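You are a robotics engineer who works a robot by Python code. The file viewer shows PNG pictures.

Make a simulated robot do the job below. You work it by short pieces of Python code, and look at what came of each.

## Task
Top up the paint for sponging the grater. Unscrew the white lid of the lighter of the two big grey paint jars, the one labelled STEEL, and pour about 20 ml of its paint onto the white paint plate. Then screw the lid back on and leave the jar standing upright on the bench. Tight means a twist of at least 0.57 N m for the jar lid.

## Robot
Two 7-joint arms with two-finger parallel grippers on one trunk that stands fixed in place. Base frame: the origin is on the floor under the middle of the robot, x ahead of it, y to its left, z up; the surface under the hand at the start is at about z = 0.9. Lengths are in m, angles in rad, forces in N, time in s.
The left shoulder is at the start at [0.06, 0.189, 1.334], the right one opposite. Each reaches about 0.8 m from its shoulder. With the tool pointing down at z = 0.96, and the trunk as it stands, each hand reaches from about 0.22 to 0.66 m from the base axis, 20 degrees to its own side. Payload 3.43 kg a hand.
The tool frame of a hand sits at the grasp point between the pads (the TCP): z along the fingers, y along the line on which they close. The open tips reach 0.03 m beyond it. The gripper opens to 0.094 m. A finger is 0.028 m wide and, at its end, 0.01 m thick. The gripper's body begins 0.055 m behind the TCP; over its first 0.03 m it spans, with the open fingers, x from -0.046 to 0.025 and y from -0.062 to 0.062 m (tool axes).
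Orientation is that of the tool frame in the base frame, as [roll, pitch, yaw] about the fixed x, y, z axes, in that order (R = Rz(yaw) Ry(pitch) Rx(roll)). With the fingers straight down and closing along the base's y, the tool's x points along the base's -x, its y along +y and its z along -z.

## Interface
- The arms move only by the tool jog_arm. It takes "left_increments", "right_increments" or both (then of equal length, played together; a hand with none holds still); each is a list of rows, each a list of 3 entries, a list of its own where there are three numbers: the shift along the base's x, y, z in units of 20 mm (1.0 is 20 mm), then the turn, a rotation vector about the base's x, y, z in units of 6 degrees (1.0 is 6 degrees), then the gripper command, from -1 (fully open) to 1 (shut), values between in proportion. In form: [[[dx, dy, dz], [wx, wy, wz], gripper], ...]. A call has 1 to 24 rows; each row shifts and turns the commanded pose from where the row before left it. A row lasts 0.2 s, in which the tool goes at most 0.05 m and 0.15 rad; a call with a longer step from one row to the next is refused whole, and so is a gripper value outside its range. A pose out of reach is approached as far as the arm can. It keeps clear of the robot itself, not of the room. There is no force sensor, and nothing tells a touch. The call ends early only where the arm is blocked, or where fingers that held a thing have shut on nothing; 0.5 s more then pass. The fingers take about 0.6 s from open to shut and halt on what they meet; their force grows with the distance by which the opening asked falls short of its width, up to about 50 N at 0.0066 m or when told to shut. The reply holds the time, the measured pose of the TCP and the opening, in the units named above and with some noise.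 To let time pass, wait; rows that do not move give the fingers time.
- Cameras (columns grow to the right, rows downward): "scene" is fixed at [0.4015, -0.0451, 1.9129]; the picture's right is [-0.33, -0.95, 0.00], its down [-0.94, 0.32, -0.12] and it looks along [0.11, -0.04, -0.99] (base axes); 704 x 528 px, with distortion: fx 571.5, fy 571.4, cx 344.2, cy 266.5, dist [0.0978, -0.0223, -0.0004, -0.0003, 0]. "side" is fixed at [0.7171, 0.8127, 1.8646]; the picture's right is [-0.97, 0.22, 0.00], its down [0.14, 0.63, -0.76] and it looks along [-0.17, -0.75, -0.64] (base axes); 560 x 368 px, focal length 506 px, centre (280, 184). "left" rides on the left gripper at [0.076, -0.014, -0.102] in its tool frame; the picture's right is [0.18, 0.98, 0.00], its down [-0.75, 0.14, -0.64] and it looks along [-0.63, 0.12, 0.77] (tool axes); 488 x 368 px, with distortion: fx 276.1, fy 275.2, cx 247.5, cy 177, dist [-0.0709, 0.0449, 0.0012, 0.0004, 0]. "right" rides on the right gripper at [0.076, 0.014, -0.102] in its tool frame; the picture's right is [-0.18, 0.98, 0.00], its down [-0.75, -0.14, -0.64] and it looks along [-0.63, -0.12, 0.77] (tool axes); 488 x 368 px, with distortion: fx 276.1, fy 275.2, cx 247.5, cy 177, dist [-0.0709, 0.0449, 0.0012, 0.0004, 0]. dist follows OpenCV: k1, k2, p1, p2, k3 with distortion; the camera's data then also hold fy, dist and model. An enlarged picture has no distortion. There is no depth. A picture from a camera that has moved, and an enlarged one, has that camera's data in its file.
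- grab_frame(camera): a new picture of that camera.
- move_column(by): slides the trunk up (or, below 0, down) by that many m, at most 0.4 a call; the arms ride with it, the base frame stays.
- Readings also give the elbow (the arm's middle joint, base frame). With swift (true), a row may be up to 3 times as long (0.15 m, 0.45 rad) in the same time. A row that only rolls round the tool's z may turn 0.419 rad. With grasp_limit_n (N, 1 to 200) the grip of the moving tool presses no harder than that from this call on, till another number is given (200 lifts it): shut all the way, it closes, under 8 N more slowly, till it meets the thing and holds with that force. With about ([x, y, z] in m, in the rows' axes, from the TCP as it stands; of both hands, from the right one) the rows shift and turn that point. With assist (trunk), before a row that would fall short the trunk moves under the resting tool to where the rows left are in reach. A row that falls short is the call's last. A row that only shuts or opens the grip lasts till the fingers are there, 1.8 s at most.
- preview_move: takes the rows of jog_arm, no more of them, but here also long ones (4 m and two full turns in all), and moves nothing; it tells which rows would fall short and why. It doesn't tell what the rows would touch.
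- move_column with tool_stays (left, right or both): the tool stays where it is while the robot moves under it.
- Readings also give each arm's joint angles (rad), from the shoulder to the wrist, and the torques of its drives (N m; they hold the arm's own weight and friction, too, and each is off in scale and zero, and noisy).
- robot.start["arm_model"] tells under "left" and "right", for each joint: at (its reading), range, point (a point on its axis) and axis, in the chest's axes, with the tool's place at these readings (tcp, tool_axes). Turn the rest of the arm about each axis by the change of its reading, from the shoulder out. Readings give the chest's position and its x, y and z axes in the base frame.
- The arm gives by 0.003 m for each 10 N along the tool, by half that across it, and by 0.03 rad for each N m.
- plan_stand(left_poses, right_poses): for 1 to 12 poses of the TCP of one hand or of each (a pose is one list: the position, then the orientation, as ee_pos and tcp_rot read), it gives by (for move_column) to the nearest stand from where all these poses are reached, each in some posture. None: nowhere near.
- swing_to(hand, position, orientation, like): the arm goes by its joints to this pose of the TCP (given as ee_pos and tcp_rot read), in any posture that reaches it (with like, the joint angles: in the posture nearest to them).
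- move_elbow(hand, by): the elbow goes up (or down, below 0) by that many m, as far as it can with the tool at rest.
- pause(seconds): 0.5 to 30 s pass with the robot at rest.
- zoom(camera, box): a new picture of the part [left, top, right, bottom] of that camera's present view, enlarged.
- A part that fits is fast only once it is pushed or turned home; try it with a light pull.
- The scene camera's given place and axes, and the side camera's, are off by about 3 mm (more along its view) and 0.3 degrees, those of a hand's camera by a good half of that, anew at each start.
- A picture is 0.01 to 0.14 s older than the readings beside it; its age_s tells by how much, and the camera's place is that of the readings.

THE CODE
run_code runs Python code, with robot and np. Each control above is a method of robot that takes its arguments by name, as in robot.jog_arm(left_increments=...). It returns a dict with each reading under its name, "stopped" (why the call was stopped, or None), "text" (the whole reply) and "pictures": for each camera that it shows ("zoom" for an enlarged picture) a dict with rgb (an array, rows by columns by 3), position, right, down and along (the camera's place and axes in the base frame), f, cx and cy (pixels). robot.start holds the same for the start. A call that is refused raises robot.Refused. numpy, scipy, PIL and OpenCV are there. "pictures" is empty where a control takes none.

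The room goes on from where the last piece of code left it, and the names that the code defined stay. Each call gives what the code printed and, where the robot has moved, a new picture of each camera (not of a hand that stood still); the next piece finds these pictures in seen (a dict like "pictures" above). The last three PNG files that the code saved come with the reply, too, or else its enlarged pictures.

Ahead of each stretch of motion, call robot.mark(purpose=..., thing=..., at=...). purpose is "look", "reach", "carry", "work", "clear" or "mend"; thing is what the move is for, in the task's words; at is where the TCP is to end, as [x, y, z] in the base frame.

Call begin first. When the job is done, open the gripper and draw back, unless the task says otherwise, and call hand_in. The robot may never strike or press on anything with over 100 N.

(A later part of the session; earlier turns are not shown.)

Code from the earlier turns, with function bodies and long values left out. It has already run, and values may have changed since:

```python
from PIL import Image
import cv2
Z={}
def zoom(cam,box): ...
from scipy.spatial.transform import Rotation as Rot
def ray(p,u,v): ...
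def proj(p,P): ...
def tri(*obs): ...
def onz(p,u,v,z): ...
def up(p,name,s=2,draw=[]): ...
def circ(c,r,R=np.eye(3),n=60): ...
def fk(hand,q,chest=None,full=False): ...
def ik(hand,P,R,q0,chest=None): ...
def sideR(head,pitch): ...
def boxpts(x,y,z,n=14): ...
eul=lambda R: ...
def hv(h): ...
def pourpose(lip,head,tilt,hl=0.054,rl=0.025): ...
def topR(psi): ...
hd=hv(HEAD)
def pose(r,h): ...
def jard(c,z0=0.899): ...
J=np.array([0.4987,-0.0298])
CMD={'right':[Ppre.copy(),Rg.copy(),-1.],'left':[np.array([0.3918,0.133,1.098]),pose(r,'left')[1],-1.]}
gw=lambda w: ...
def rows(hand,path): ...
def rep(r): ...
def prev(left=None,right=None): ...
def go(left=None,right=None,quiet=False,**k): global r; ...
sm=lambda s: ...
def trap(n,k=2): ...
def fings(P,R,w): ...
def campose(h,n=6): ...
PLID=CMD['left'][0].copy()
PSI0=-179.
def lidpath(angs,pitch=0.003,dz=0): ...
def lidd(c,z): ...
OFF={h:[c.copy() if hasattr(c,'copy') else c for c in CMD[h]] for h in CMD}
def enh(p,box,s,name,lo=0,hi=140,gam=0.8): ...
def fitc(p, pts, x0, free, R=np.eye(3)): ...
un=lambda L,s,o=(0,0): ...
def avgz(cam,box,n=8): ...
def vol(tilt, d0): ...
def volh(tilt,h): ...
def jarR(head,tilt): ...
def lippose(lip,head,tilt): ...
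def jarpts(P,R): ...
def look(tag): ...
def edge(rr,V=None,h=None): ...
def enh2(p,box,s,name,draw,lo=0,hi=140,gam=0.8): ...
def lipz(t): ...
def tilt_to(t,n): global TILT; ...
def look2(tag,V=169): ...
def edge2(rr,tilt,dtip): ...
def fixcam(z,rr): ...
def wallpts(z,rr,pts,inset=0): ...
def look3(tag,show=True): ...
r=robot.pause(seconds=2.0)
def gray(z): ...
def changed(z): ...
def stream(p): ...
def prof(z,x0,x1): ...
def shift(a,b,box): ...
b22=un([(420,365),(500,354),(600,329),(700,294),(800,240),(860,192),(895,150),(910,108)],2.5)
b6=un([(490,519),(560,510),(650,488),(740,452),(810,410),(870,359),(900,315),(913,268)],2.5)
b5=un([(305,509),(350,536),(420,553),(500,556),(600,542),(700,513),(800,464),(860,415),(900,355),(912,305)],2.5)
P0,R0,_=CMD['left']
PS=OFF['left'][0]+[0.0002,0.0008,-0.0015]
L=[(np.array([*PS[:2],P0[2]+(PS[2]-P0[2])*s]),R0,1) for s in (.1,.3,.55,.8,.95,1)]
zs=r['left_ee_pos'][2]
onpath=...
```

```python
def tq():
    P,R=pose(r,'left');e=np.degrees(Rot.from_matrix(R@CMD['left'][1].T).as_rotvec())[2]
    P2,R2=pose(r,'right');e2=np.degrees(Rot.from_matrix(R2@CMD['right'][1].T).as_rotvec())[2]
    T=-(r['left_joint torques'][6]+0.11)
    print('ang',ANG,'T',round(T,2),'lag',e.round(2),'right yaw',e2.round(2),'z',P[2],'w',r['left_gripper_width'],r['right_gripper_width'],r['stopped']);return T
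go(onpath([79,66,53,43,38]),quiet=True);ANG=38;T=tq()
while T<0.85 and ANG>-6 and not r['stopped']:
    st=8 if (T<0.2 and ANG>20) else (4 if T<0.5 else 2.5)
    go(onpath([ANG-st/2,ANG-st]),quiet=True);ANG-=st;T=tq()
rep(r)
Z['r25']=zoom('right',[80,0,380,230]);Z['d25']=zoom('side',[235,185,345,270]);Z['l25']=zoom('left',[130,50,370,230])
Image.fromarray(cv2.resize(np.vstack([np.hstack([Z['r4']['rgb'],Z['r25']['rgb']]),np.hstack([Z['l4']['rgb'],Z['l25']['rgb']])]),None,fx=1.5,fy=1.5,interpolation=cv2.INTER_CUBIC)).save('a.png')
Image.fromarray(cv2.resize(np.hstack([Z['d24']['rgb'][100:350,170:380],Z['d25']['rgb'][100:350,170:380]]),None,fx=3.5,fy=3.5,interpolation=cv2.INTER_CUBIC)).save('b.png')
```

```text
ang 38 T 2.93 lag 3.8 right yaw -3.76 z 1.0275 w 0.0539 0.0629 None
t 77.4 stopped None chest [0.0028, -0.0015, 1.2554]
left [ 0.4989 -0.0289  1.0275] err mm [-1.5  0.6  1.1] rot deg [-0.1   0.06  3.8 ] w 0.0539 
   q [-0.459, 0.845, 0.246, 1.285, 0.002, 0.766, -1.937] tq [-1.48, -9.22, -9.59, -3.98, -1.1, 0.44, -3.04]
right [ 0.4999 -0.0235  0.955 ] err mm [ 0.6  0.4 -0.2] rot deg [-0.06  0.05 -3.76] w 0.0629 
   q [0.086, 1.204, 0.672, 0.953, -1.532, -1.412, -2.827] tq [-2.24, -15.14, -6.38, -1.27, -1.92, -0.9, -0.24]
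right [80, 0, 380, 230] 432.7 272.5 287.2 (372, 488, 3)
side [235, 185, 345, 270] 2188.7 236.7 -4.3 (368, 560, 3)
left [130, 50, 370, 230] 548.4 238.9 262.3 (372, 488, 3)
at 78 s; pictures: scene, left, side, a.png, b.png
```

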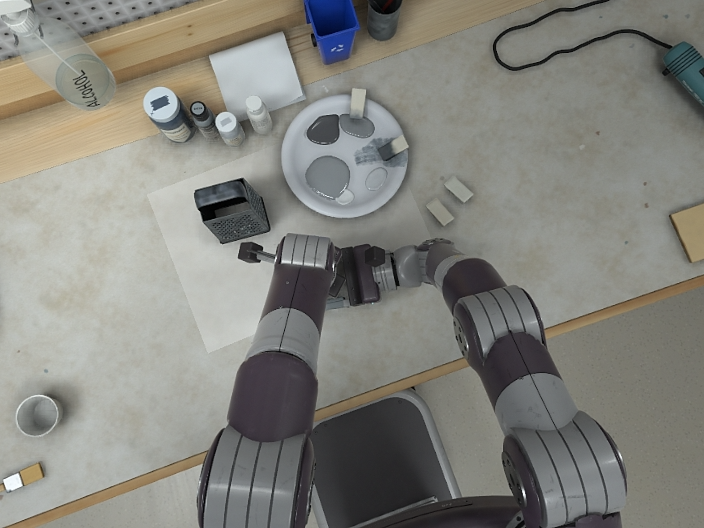

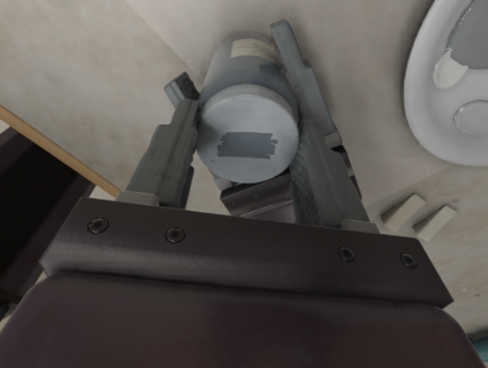

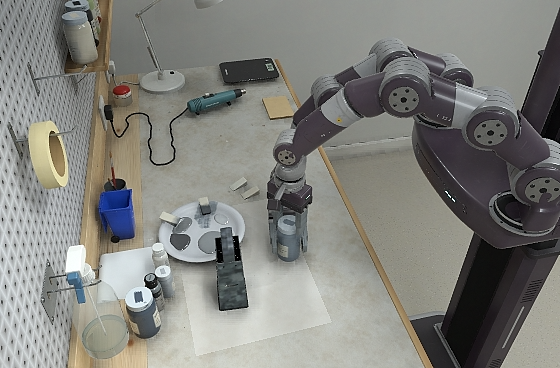

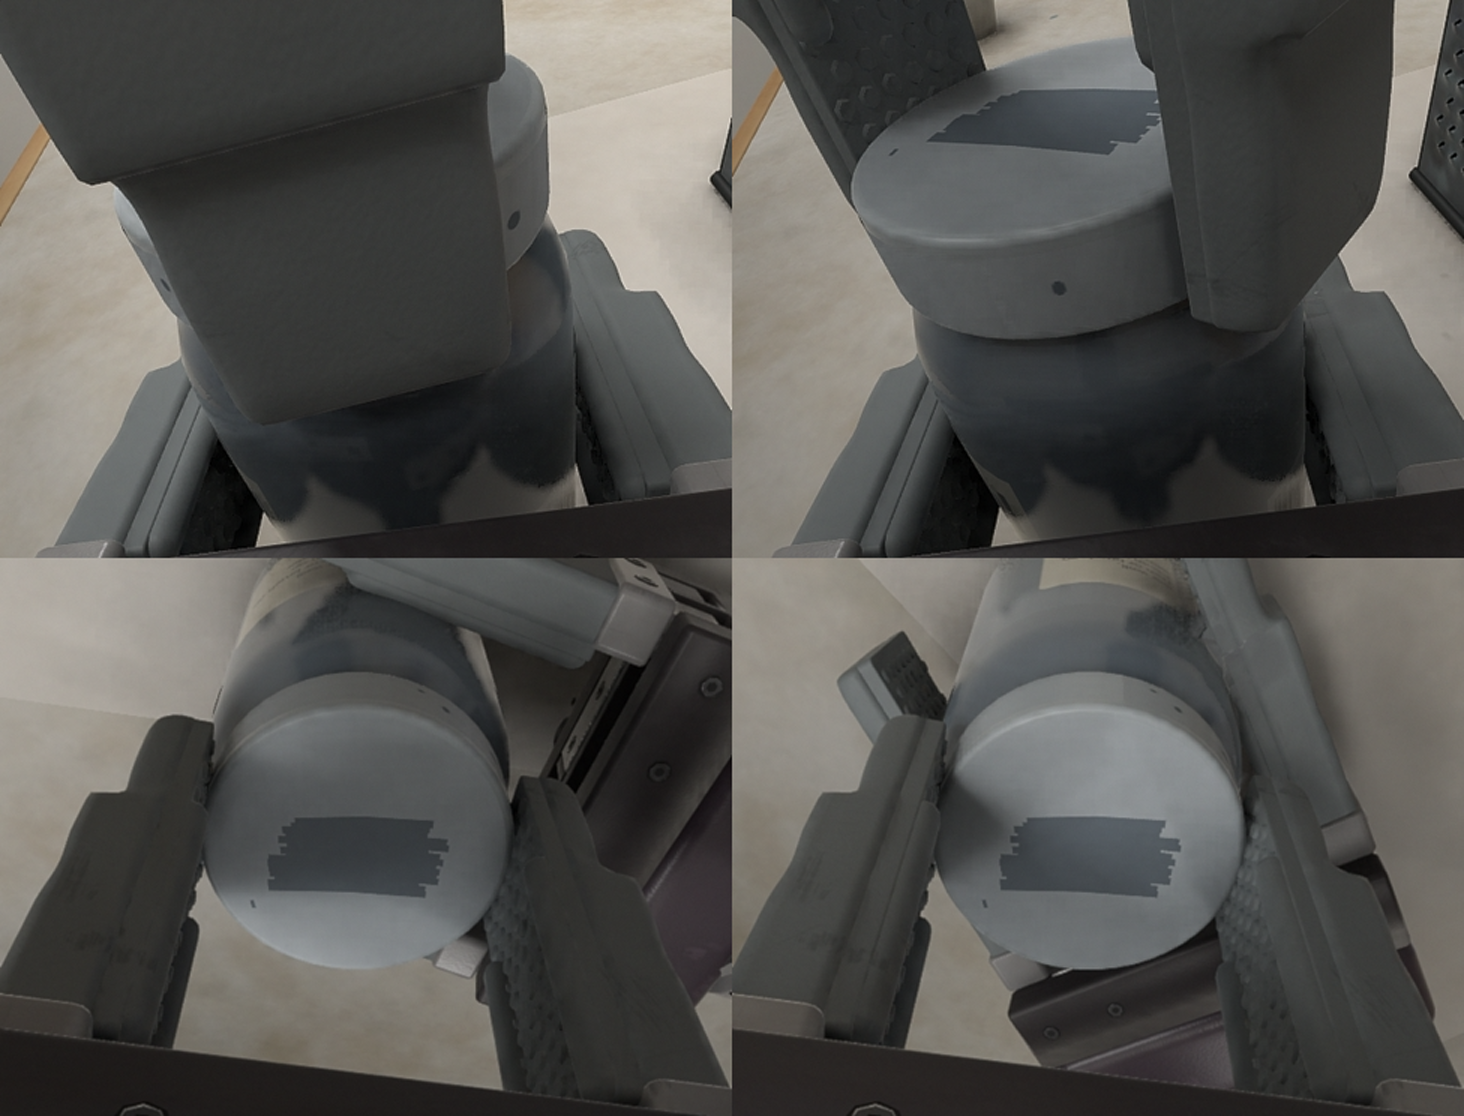

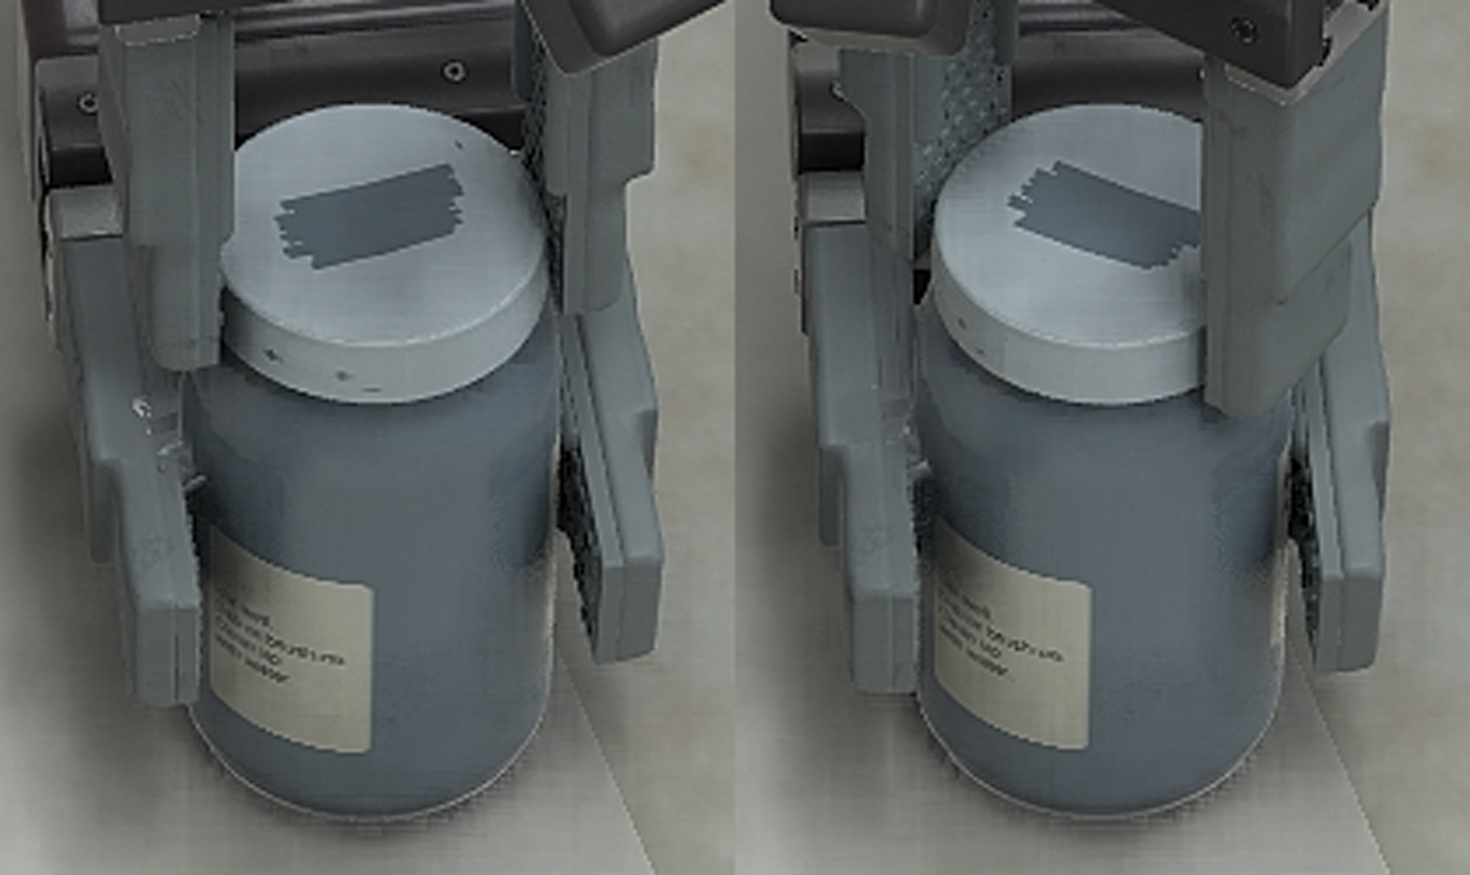

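```python
P0=CMD['left'][0].copy();PC=np.array([0.43,0.10,1.085])
L=[(P0+[0,0,.0004],topR(PSI0+40.5),1),(P0+[0,0,.0008],topR(PSI0+43),1),(P0+[0,0,.0008],topR(PSI0+43),gw(.066)),(P0+[0,0,.0008],topR(PSI0+43),gw(.076))]
P0=L[-1][0]
L+=[(P0+(PC-P0)*np.array([sm((i-2)/8),sm((i-2)/8),sm((i+1)/6)]),topR(PSI0+43),gw(.076) if i<4 else -1) for i in range(11)]
robot.mark(purpose='clear',thing='white lid',at=PC.tolist())
if 'every row' in prev(L):
    go(L)
    Z['r26']=zoom('right',[80,0,380,230]);Z['d26']=zoom('side',[245,205,335,270])
    Image.fromarray(cv2.resize(np.hstack([Z['dj']['rgb'][30:340,170:380],Z['d26']['rgb'][30:340,170:380]]),None,fx=3.2,fy=3.2,interpolation=cv2.INTER_CUBIC)).save('b.png');up(Z['r26'],'a.png',2.5)
```

```text
every row is in reach
t 81.9 stopped None chest [0.0031, -0.001, 1.2553]
left [0.4301 0.1019 1.0858] err mm [0.1 1.9 0.8] rot deg [-0.02 -0.02  0.06] w 0.0936 
   q [-0.23, 0.38, 0.384, 1.77, 0.003, 0.607, -2.145] tq [0.8, -6.59, -10.26, -5.14, -0.01, 0.1, -0.1]
right [ 0.5    -0.0235  0.9557] err mm [0.7 0.4 0.5] rot deg [-0.06  0.06  0.03] w 0.0629 
   q [0.086, 1.241, 0.632, 0.911, -1.604, -1.435, -2.782] tq [0.13, -17.1, -6.68, -1.19, 0.61, -0.89, -0.03]
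right [80, 0, 380, 230] 432.7 272.5 287.2 (372, 488, 3)
side [245, 205, 335, 270] 2862.1 223.4 -118.9 (368, 560, 3)
at 82 s; pictures: scene, right, left, side, b.png, a.png
```

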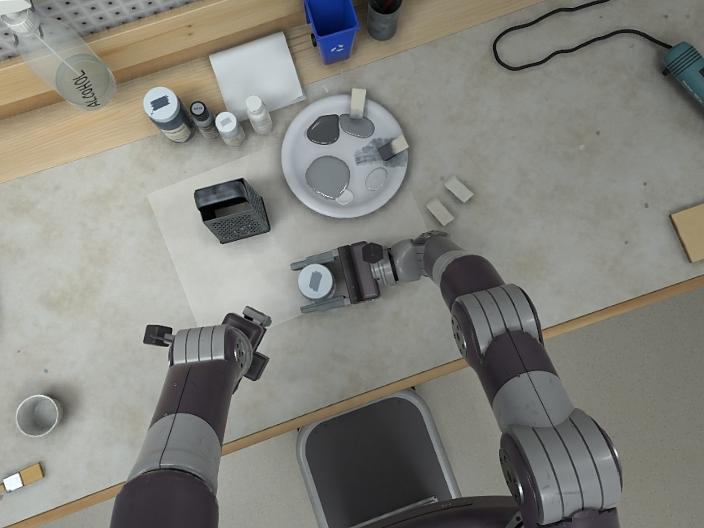

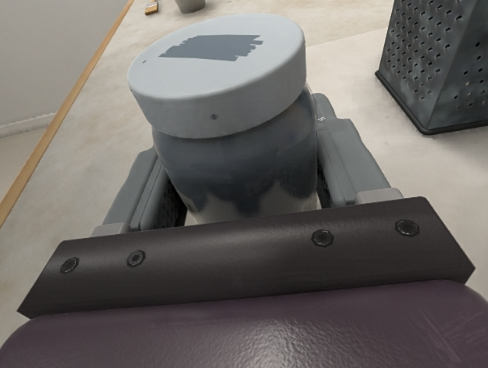

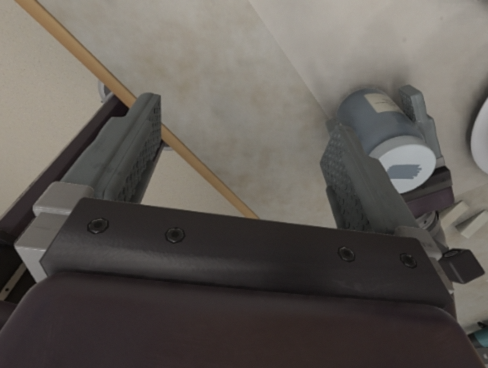

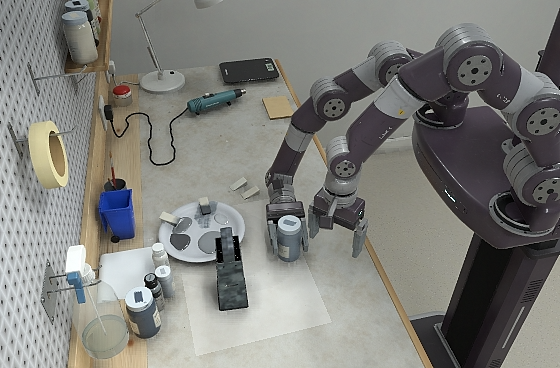

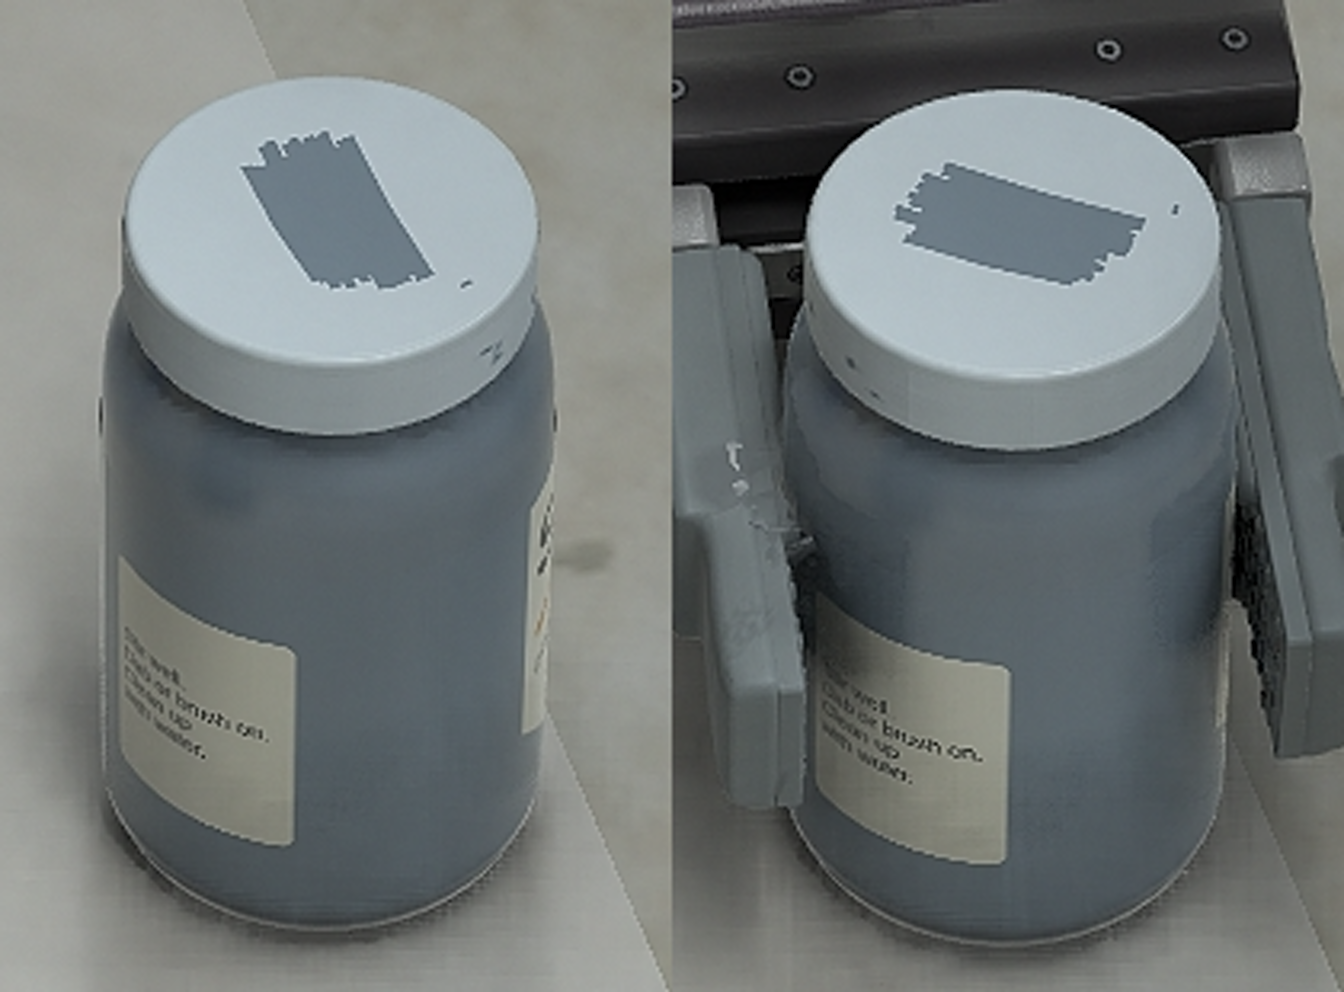

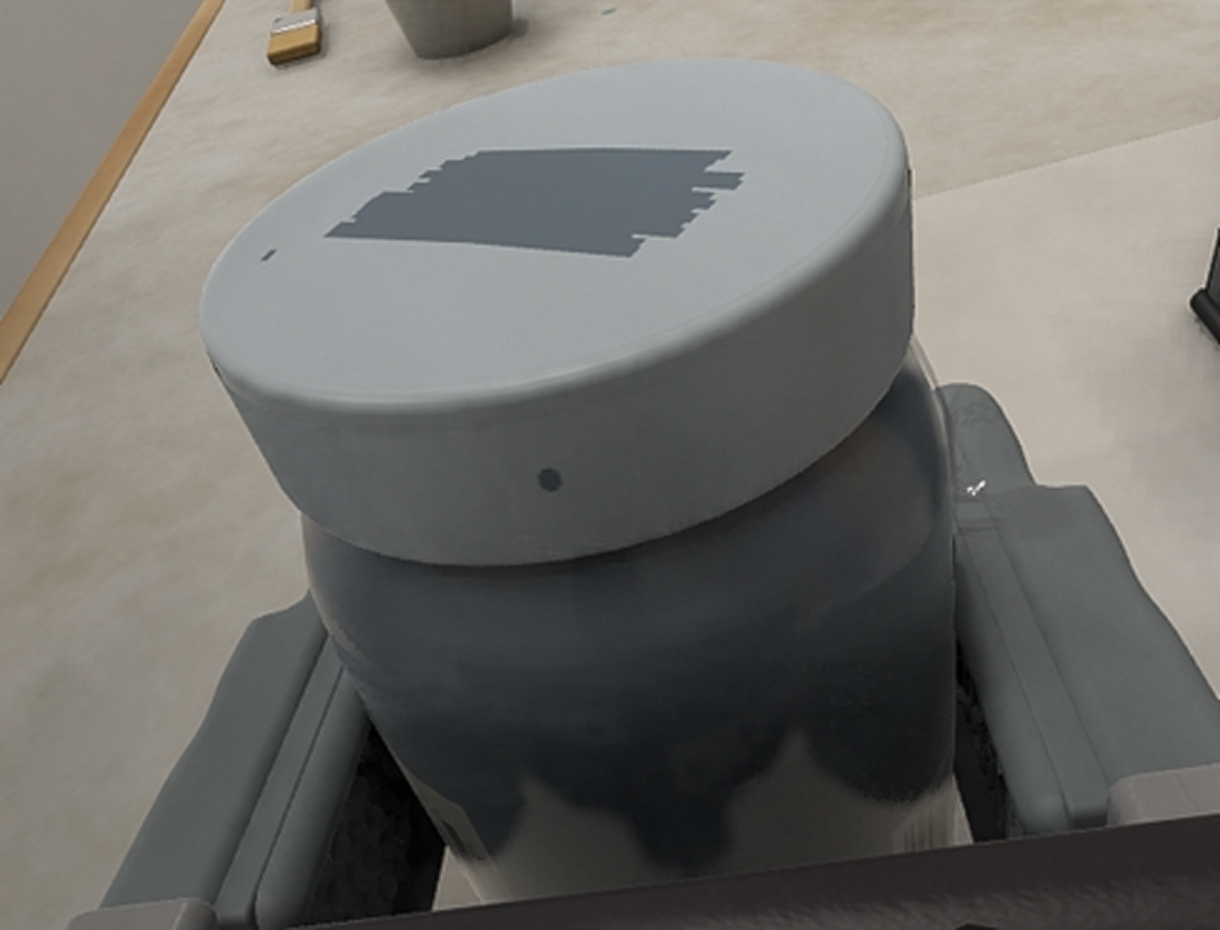

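```python
P0,R0,_=CMD['right'];PD_=P0-0.135*hd+[0,0,0.045]
Rr_=[(P0,R0,gw(.07)),(P0,R0,-1)]+[(P0+(PD_-P0)*np.array([sm((i+1)/10),sm((i+1)/10),sm((i-1)/8)]),R0,-1) for i in range(10)]
robot.mark(purpose='clear',thing='STEEL paint jar',at=PD_.tolist())
if 'every row' in prev(None,Rr_):
    go(None,Rr_)
    Z['s27']=zoom('scene',[180,80,490,320]);Z['d27']=zoom('side',[150,170,340,300]);Z['r27']=zoom('right',[140,0,420,200])
    up(Z['s27'],'a.png',2);up(Z['d27'],'b.png',2);up(Z['r27'],'c.png',2)
```

```text
every row is in reach
t 85.2 stopped None chest [0.003, -0.0015, 1.2553]
left [0.4295 0.1016 1.085 ] err mm [-0.5  1.6  0. ] rot deg [0.07 0.06 0.06] w 0.0936 
   q [-0.23, 0.38, 0.384, 1.77, 0.002, 0.607, -2.143] tq [1.22, -6.47, -9.72, -4.76, 0.05, 0.01, -0.07]
right [ 0.4859 -0.1567  0.9999] err mm [ 0.7  1.5 -0.3] rot deg [0.13 0.2  0.19] w 0.0942 
   q [0.398, 1.126, 0.628, 0.958, -1.897, -1.566, -2.73] tq [-0.22, -16.58, -6.64, -1.0, 0.53, -0.83, -0.03]
scene [180, 80, 490, 320] 1259.9 371.7 406.9 (525, 704, 3)
side [150, 170, 340, 300] 1431.1 379.1 39.6 (368, 560, 3)
right [140, 0, 420, 200] 467.5 187.2 321.4 (372, 488, 3)
at 86 s; pictures: scene, right, side, a.png, b.png, c.png
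```

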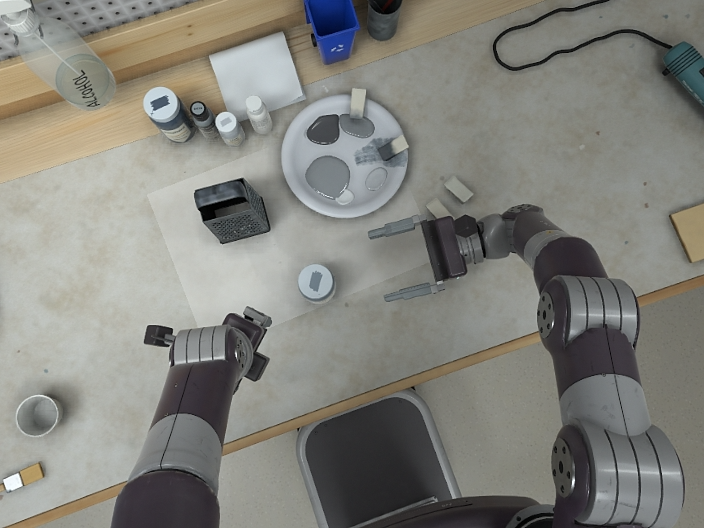

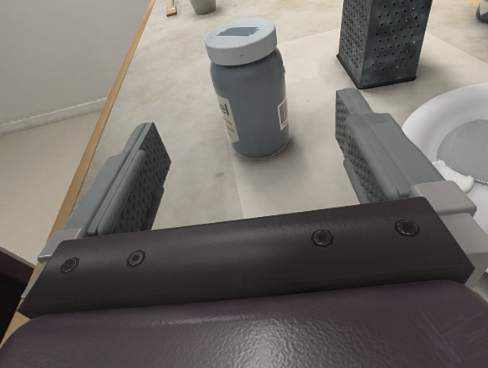

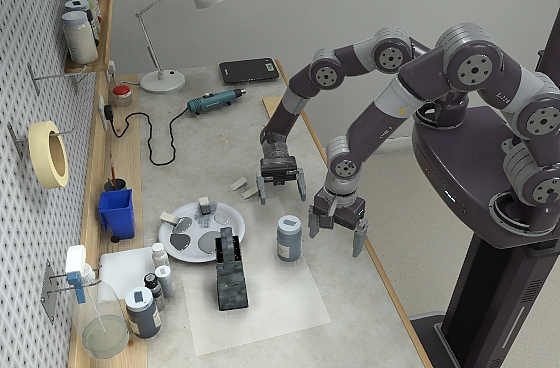

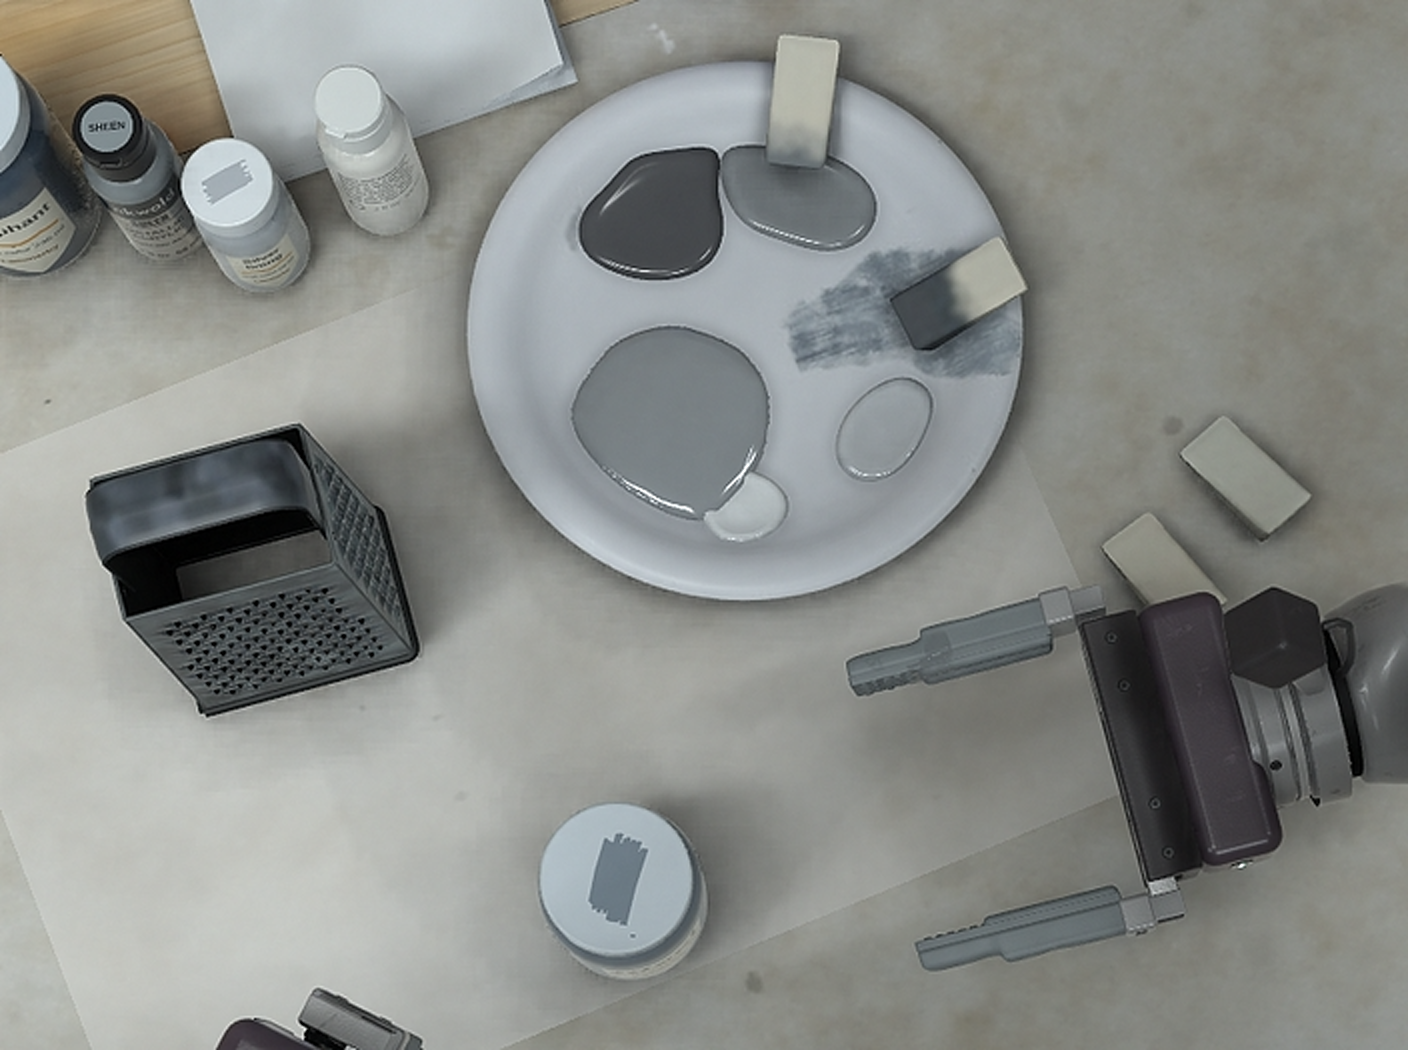

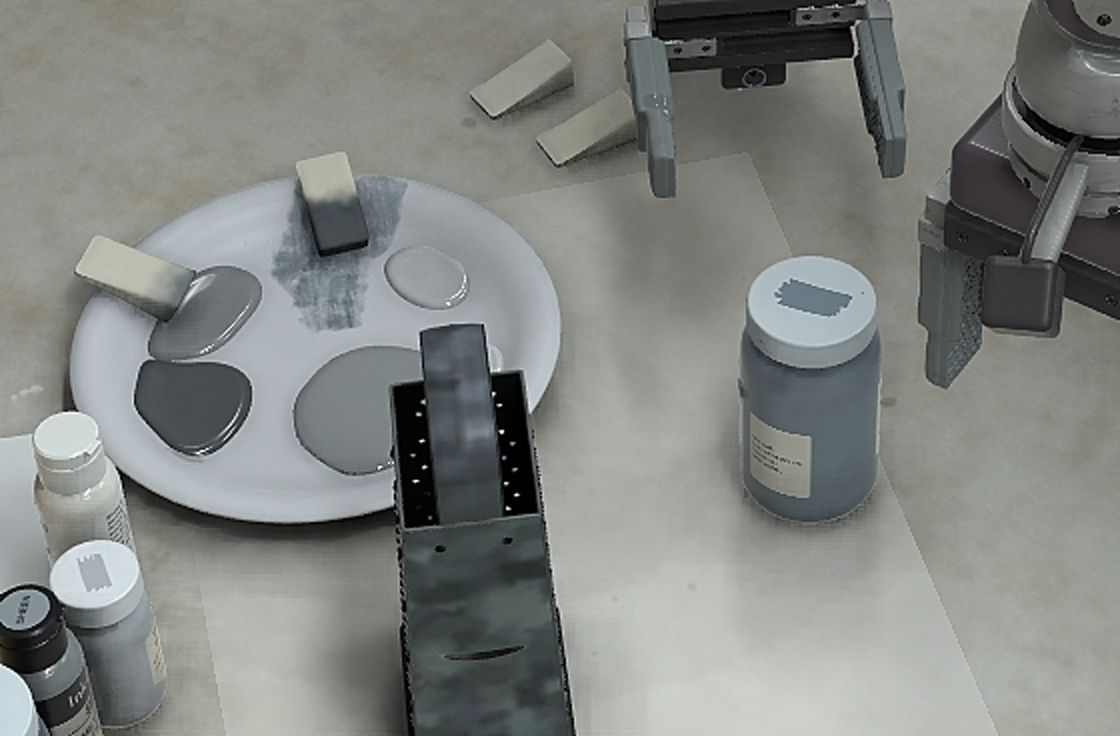

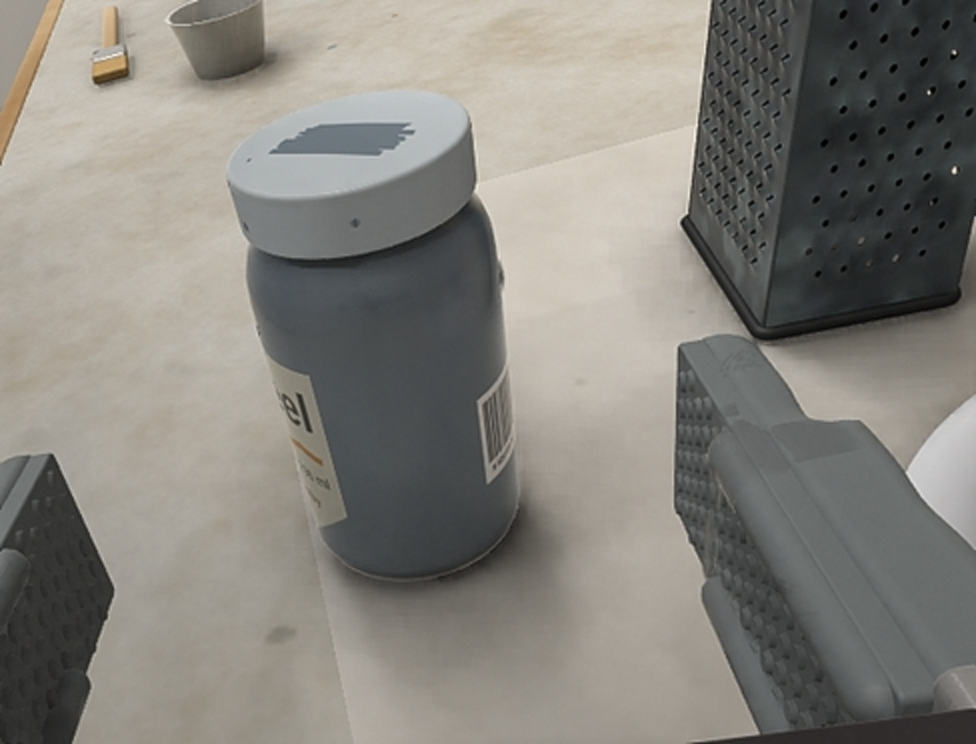

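Request:
hand_in()

```text
Handed in.
```

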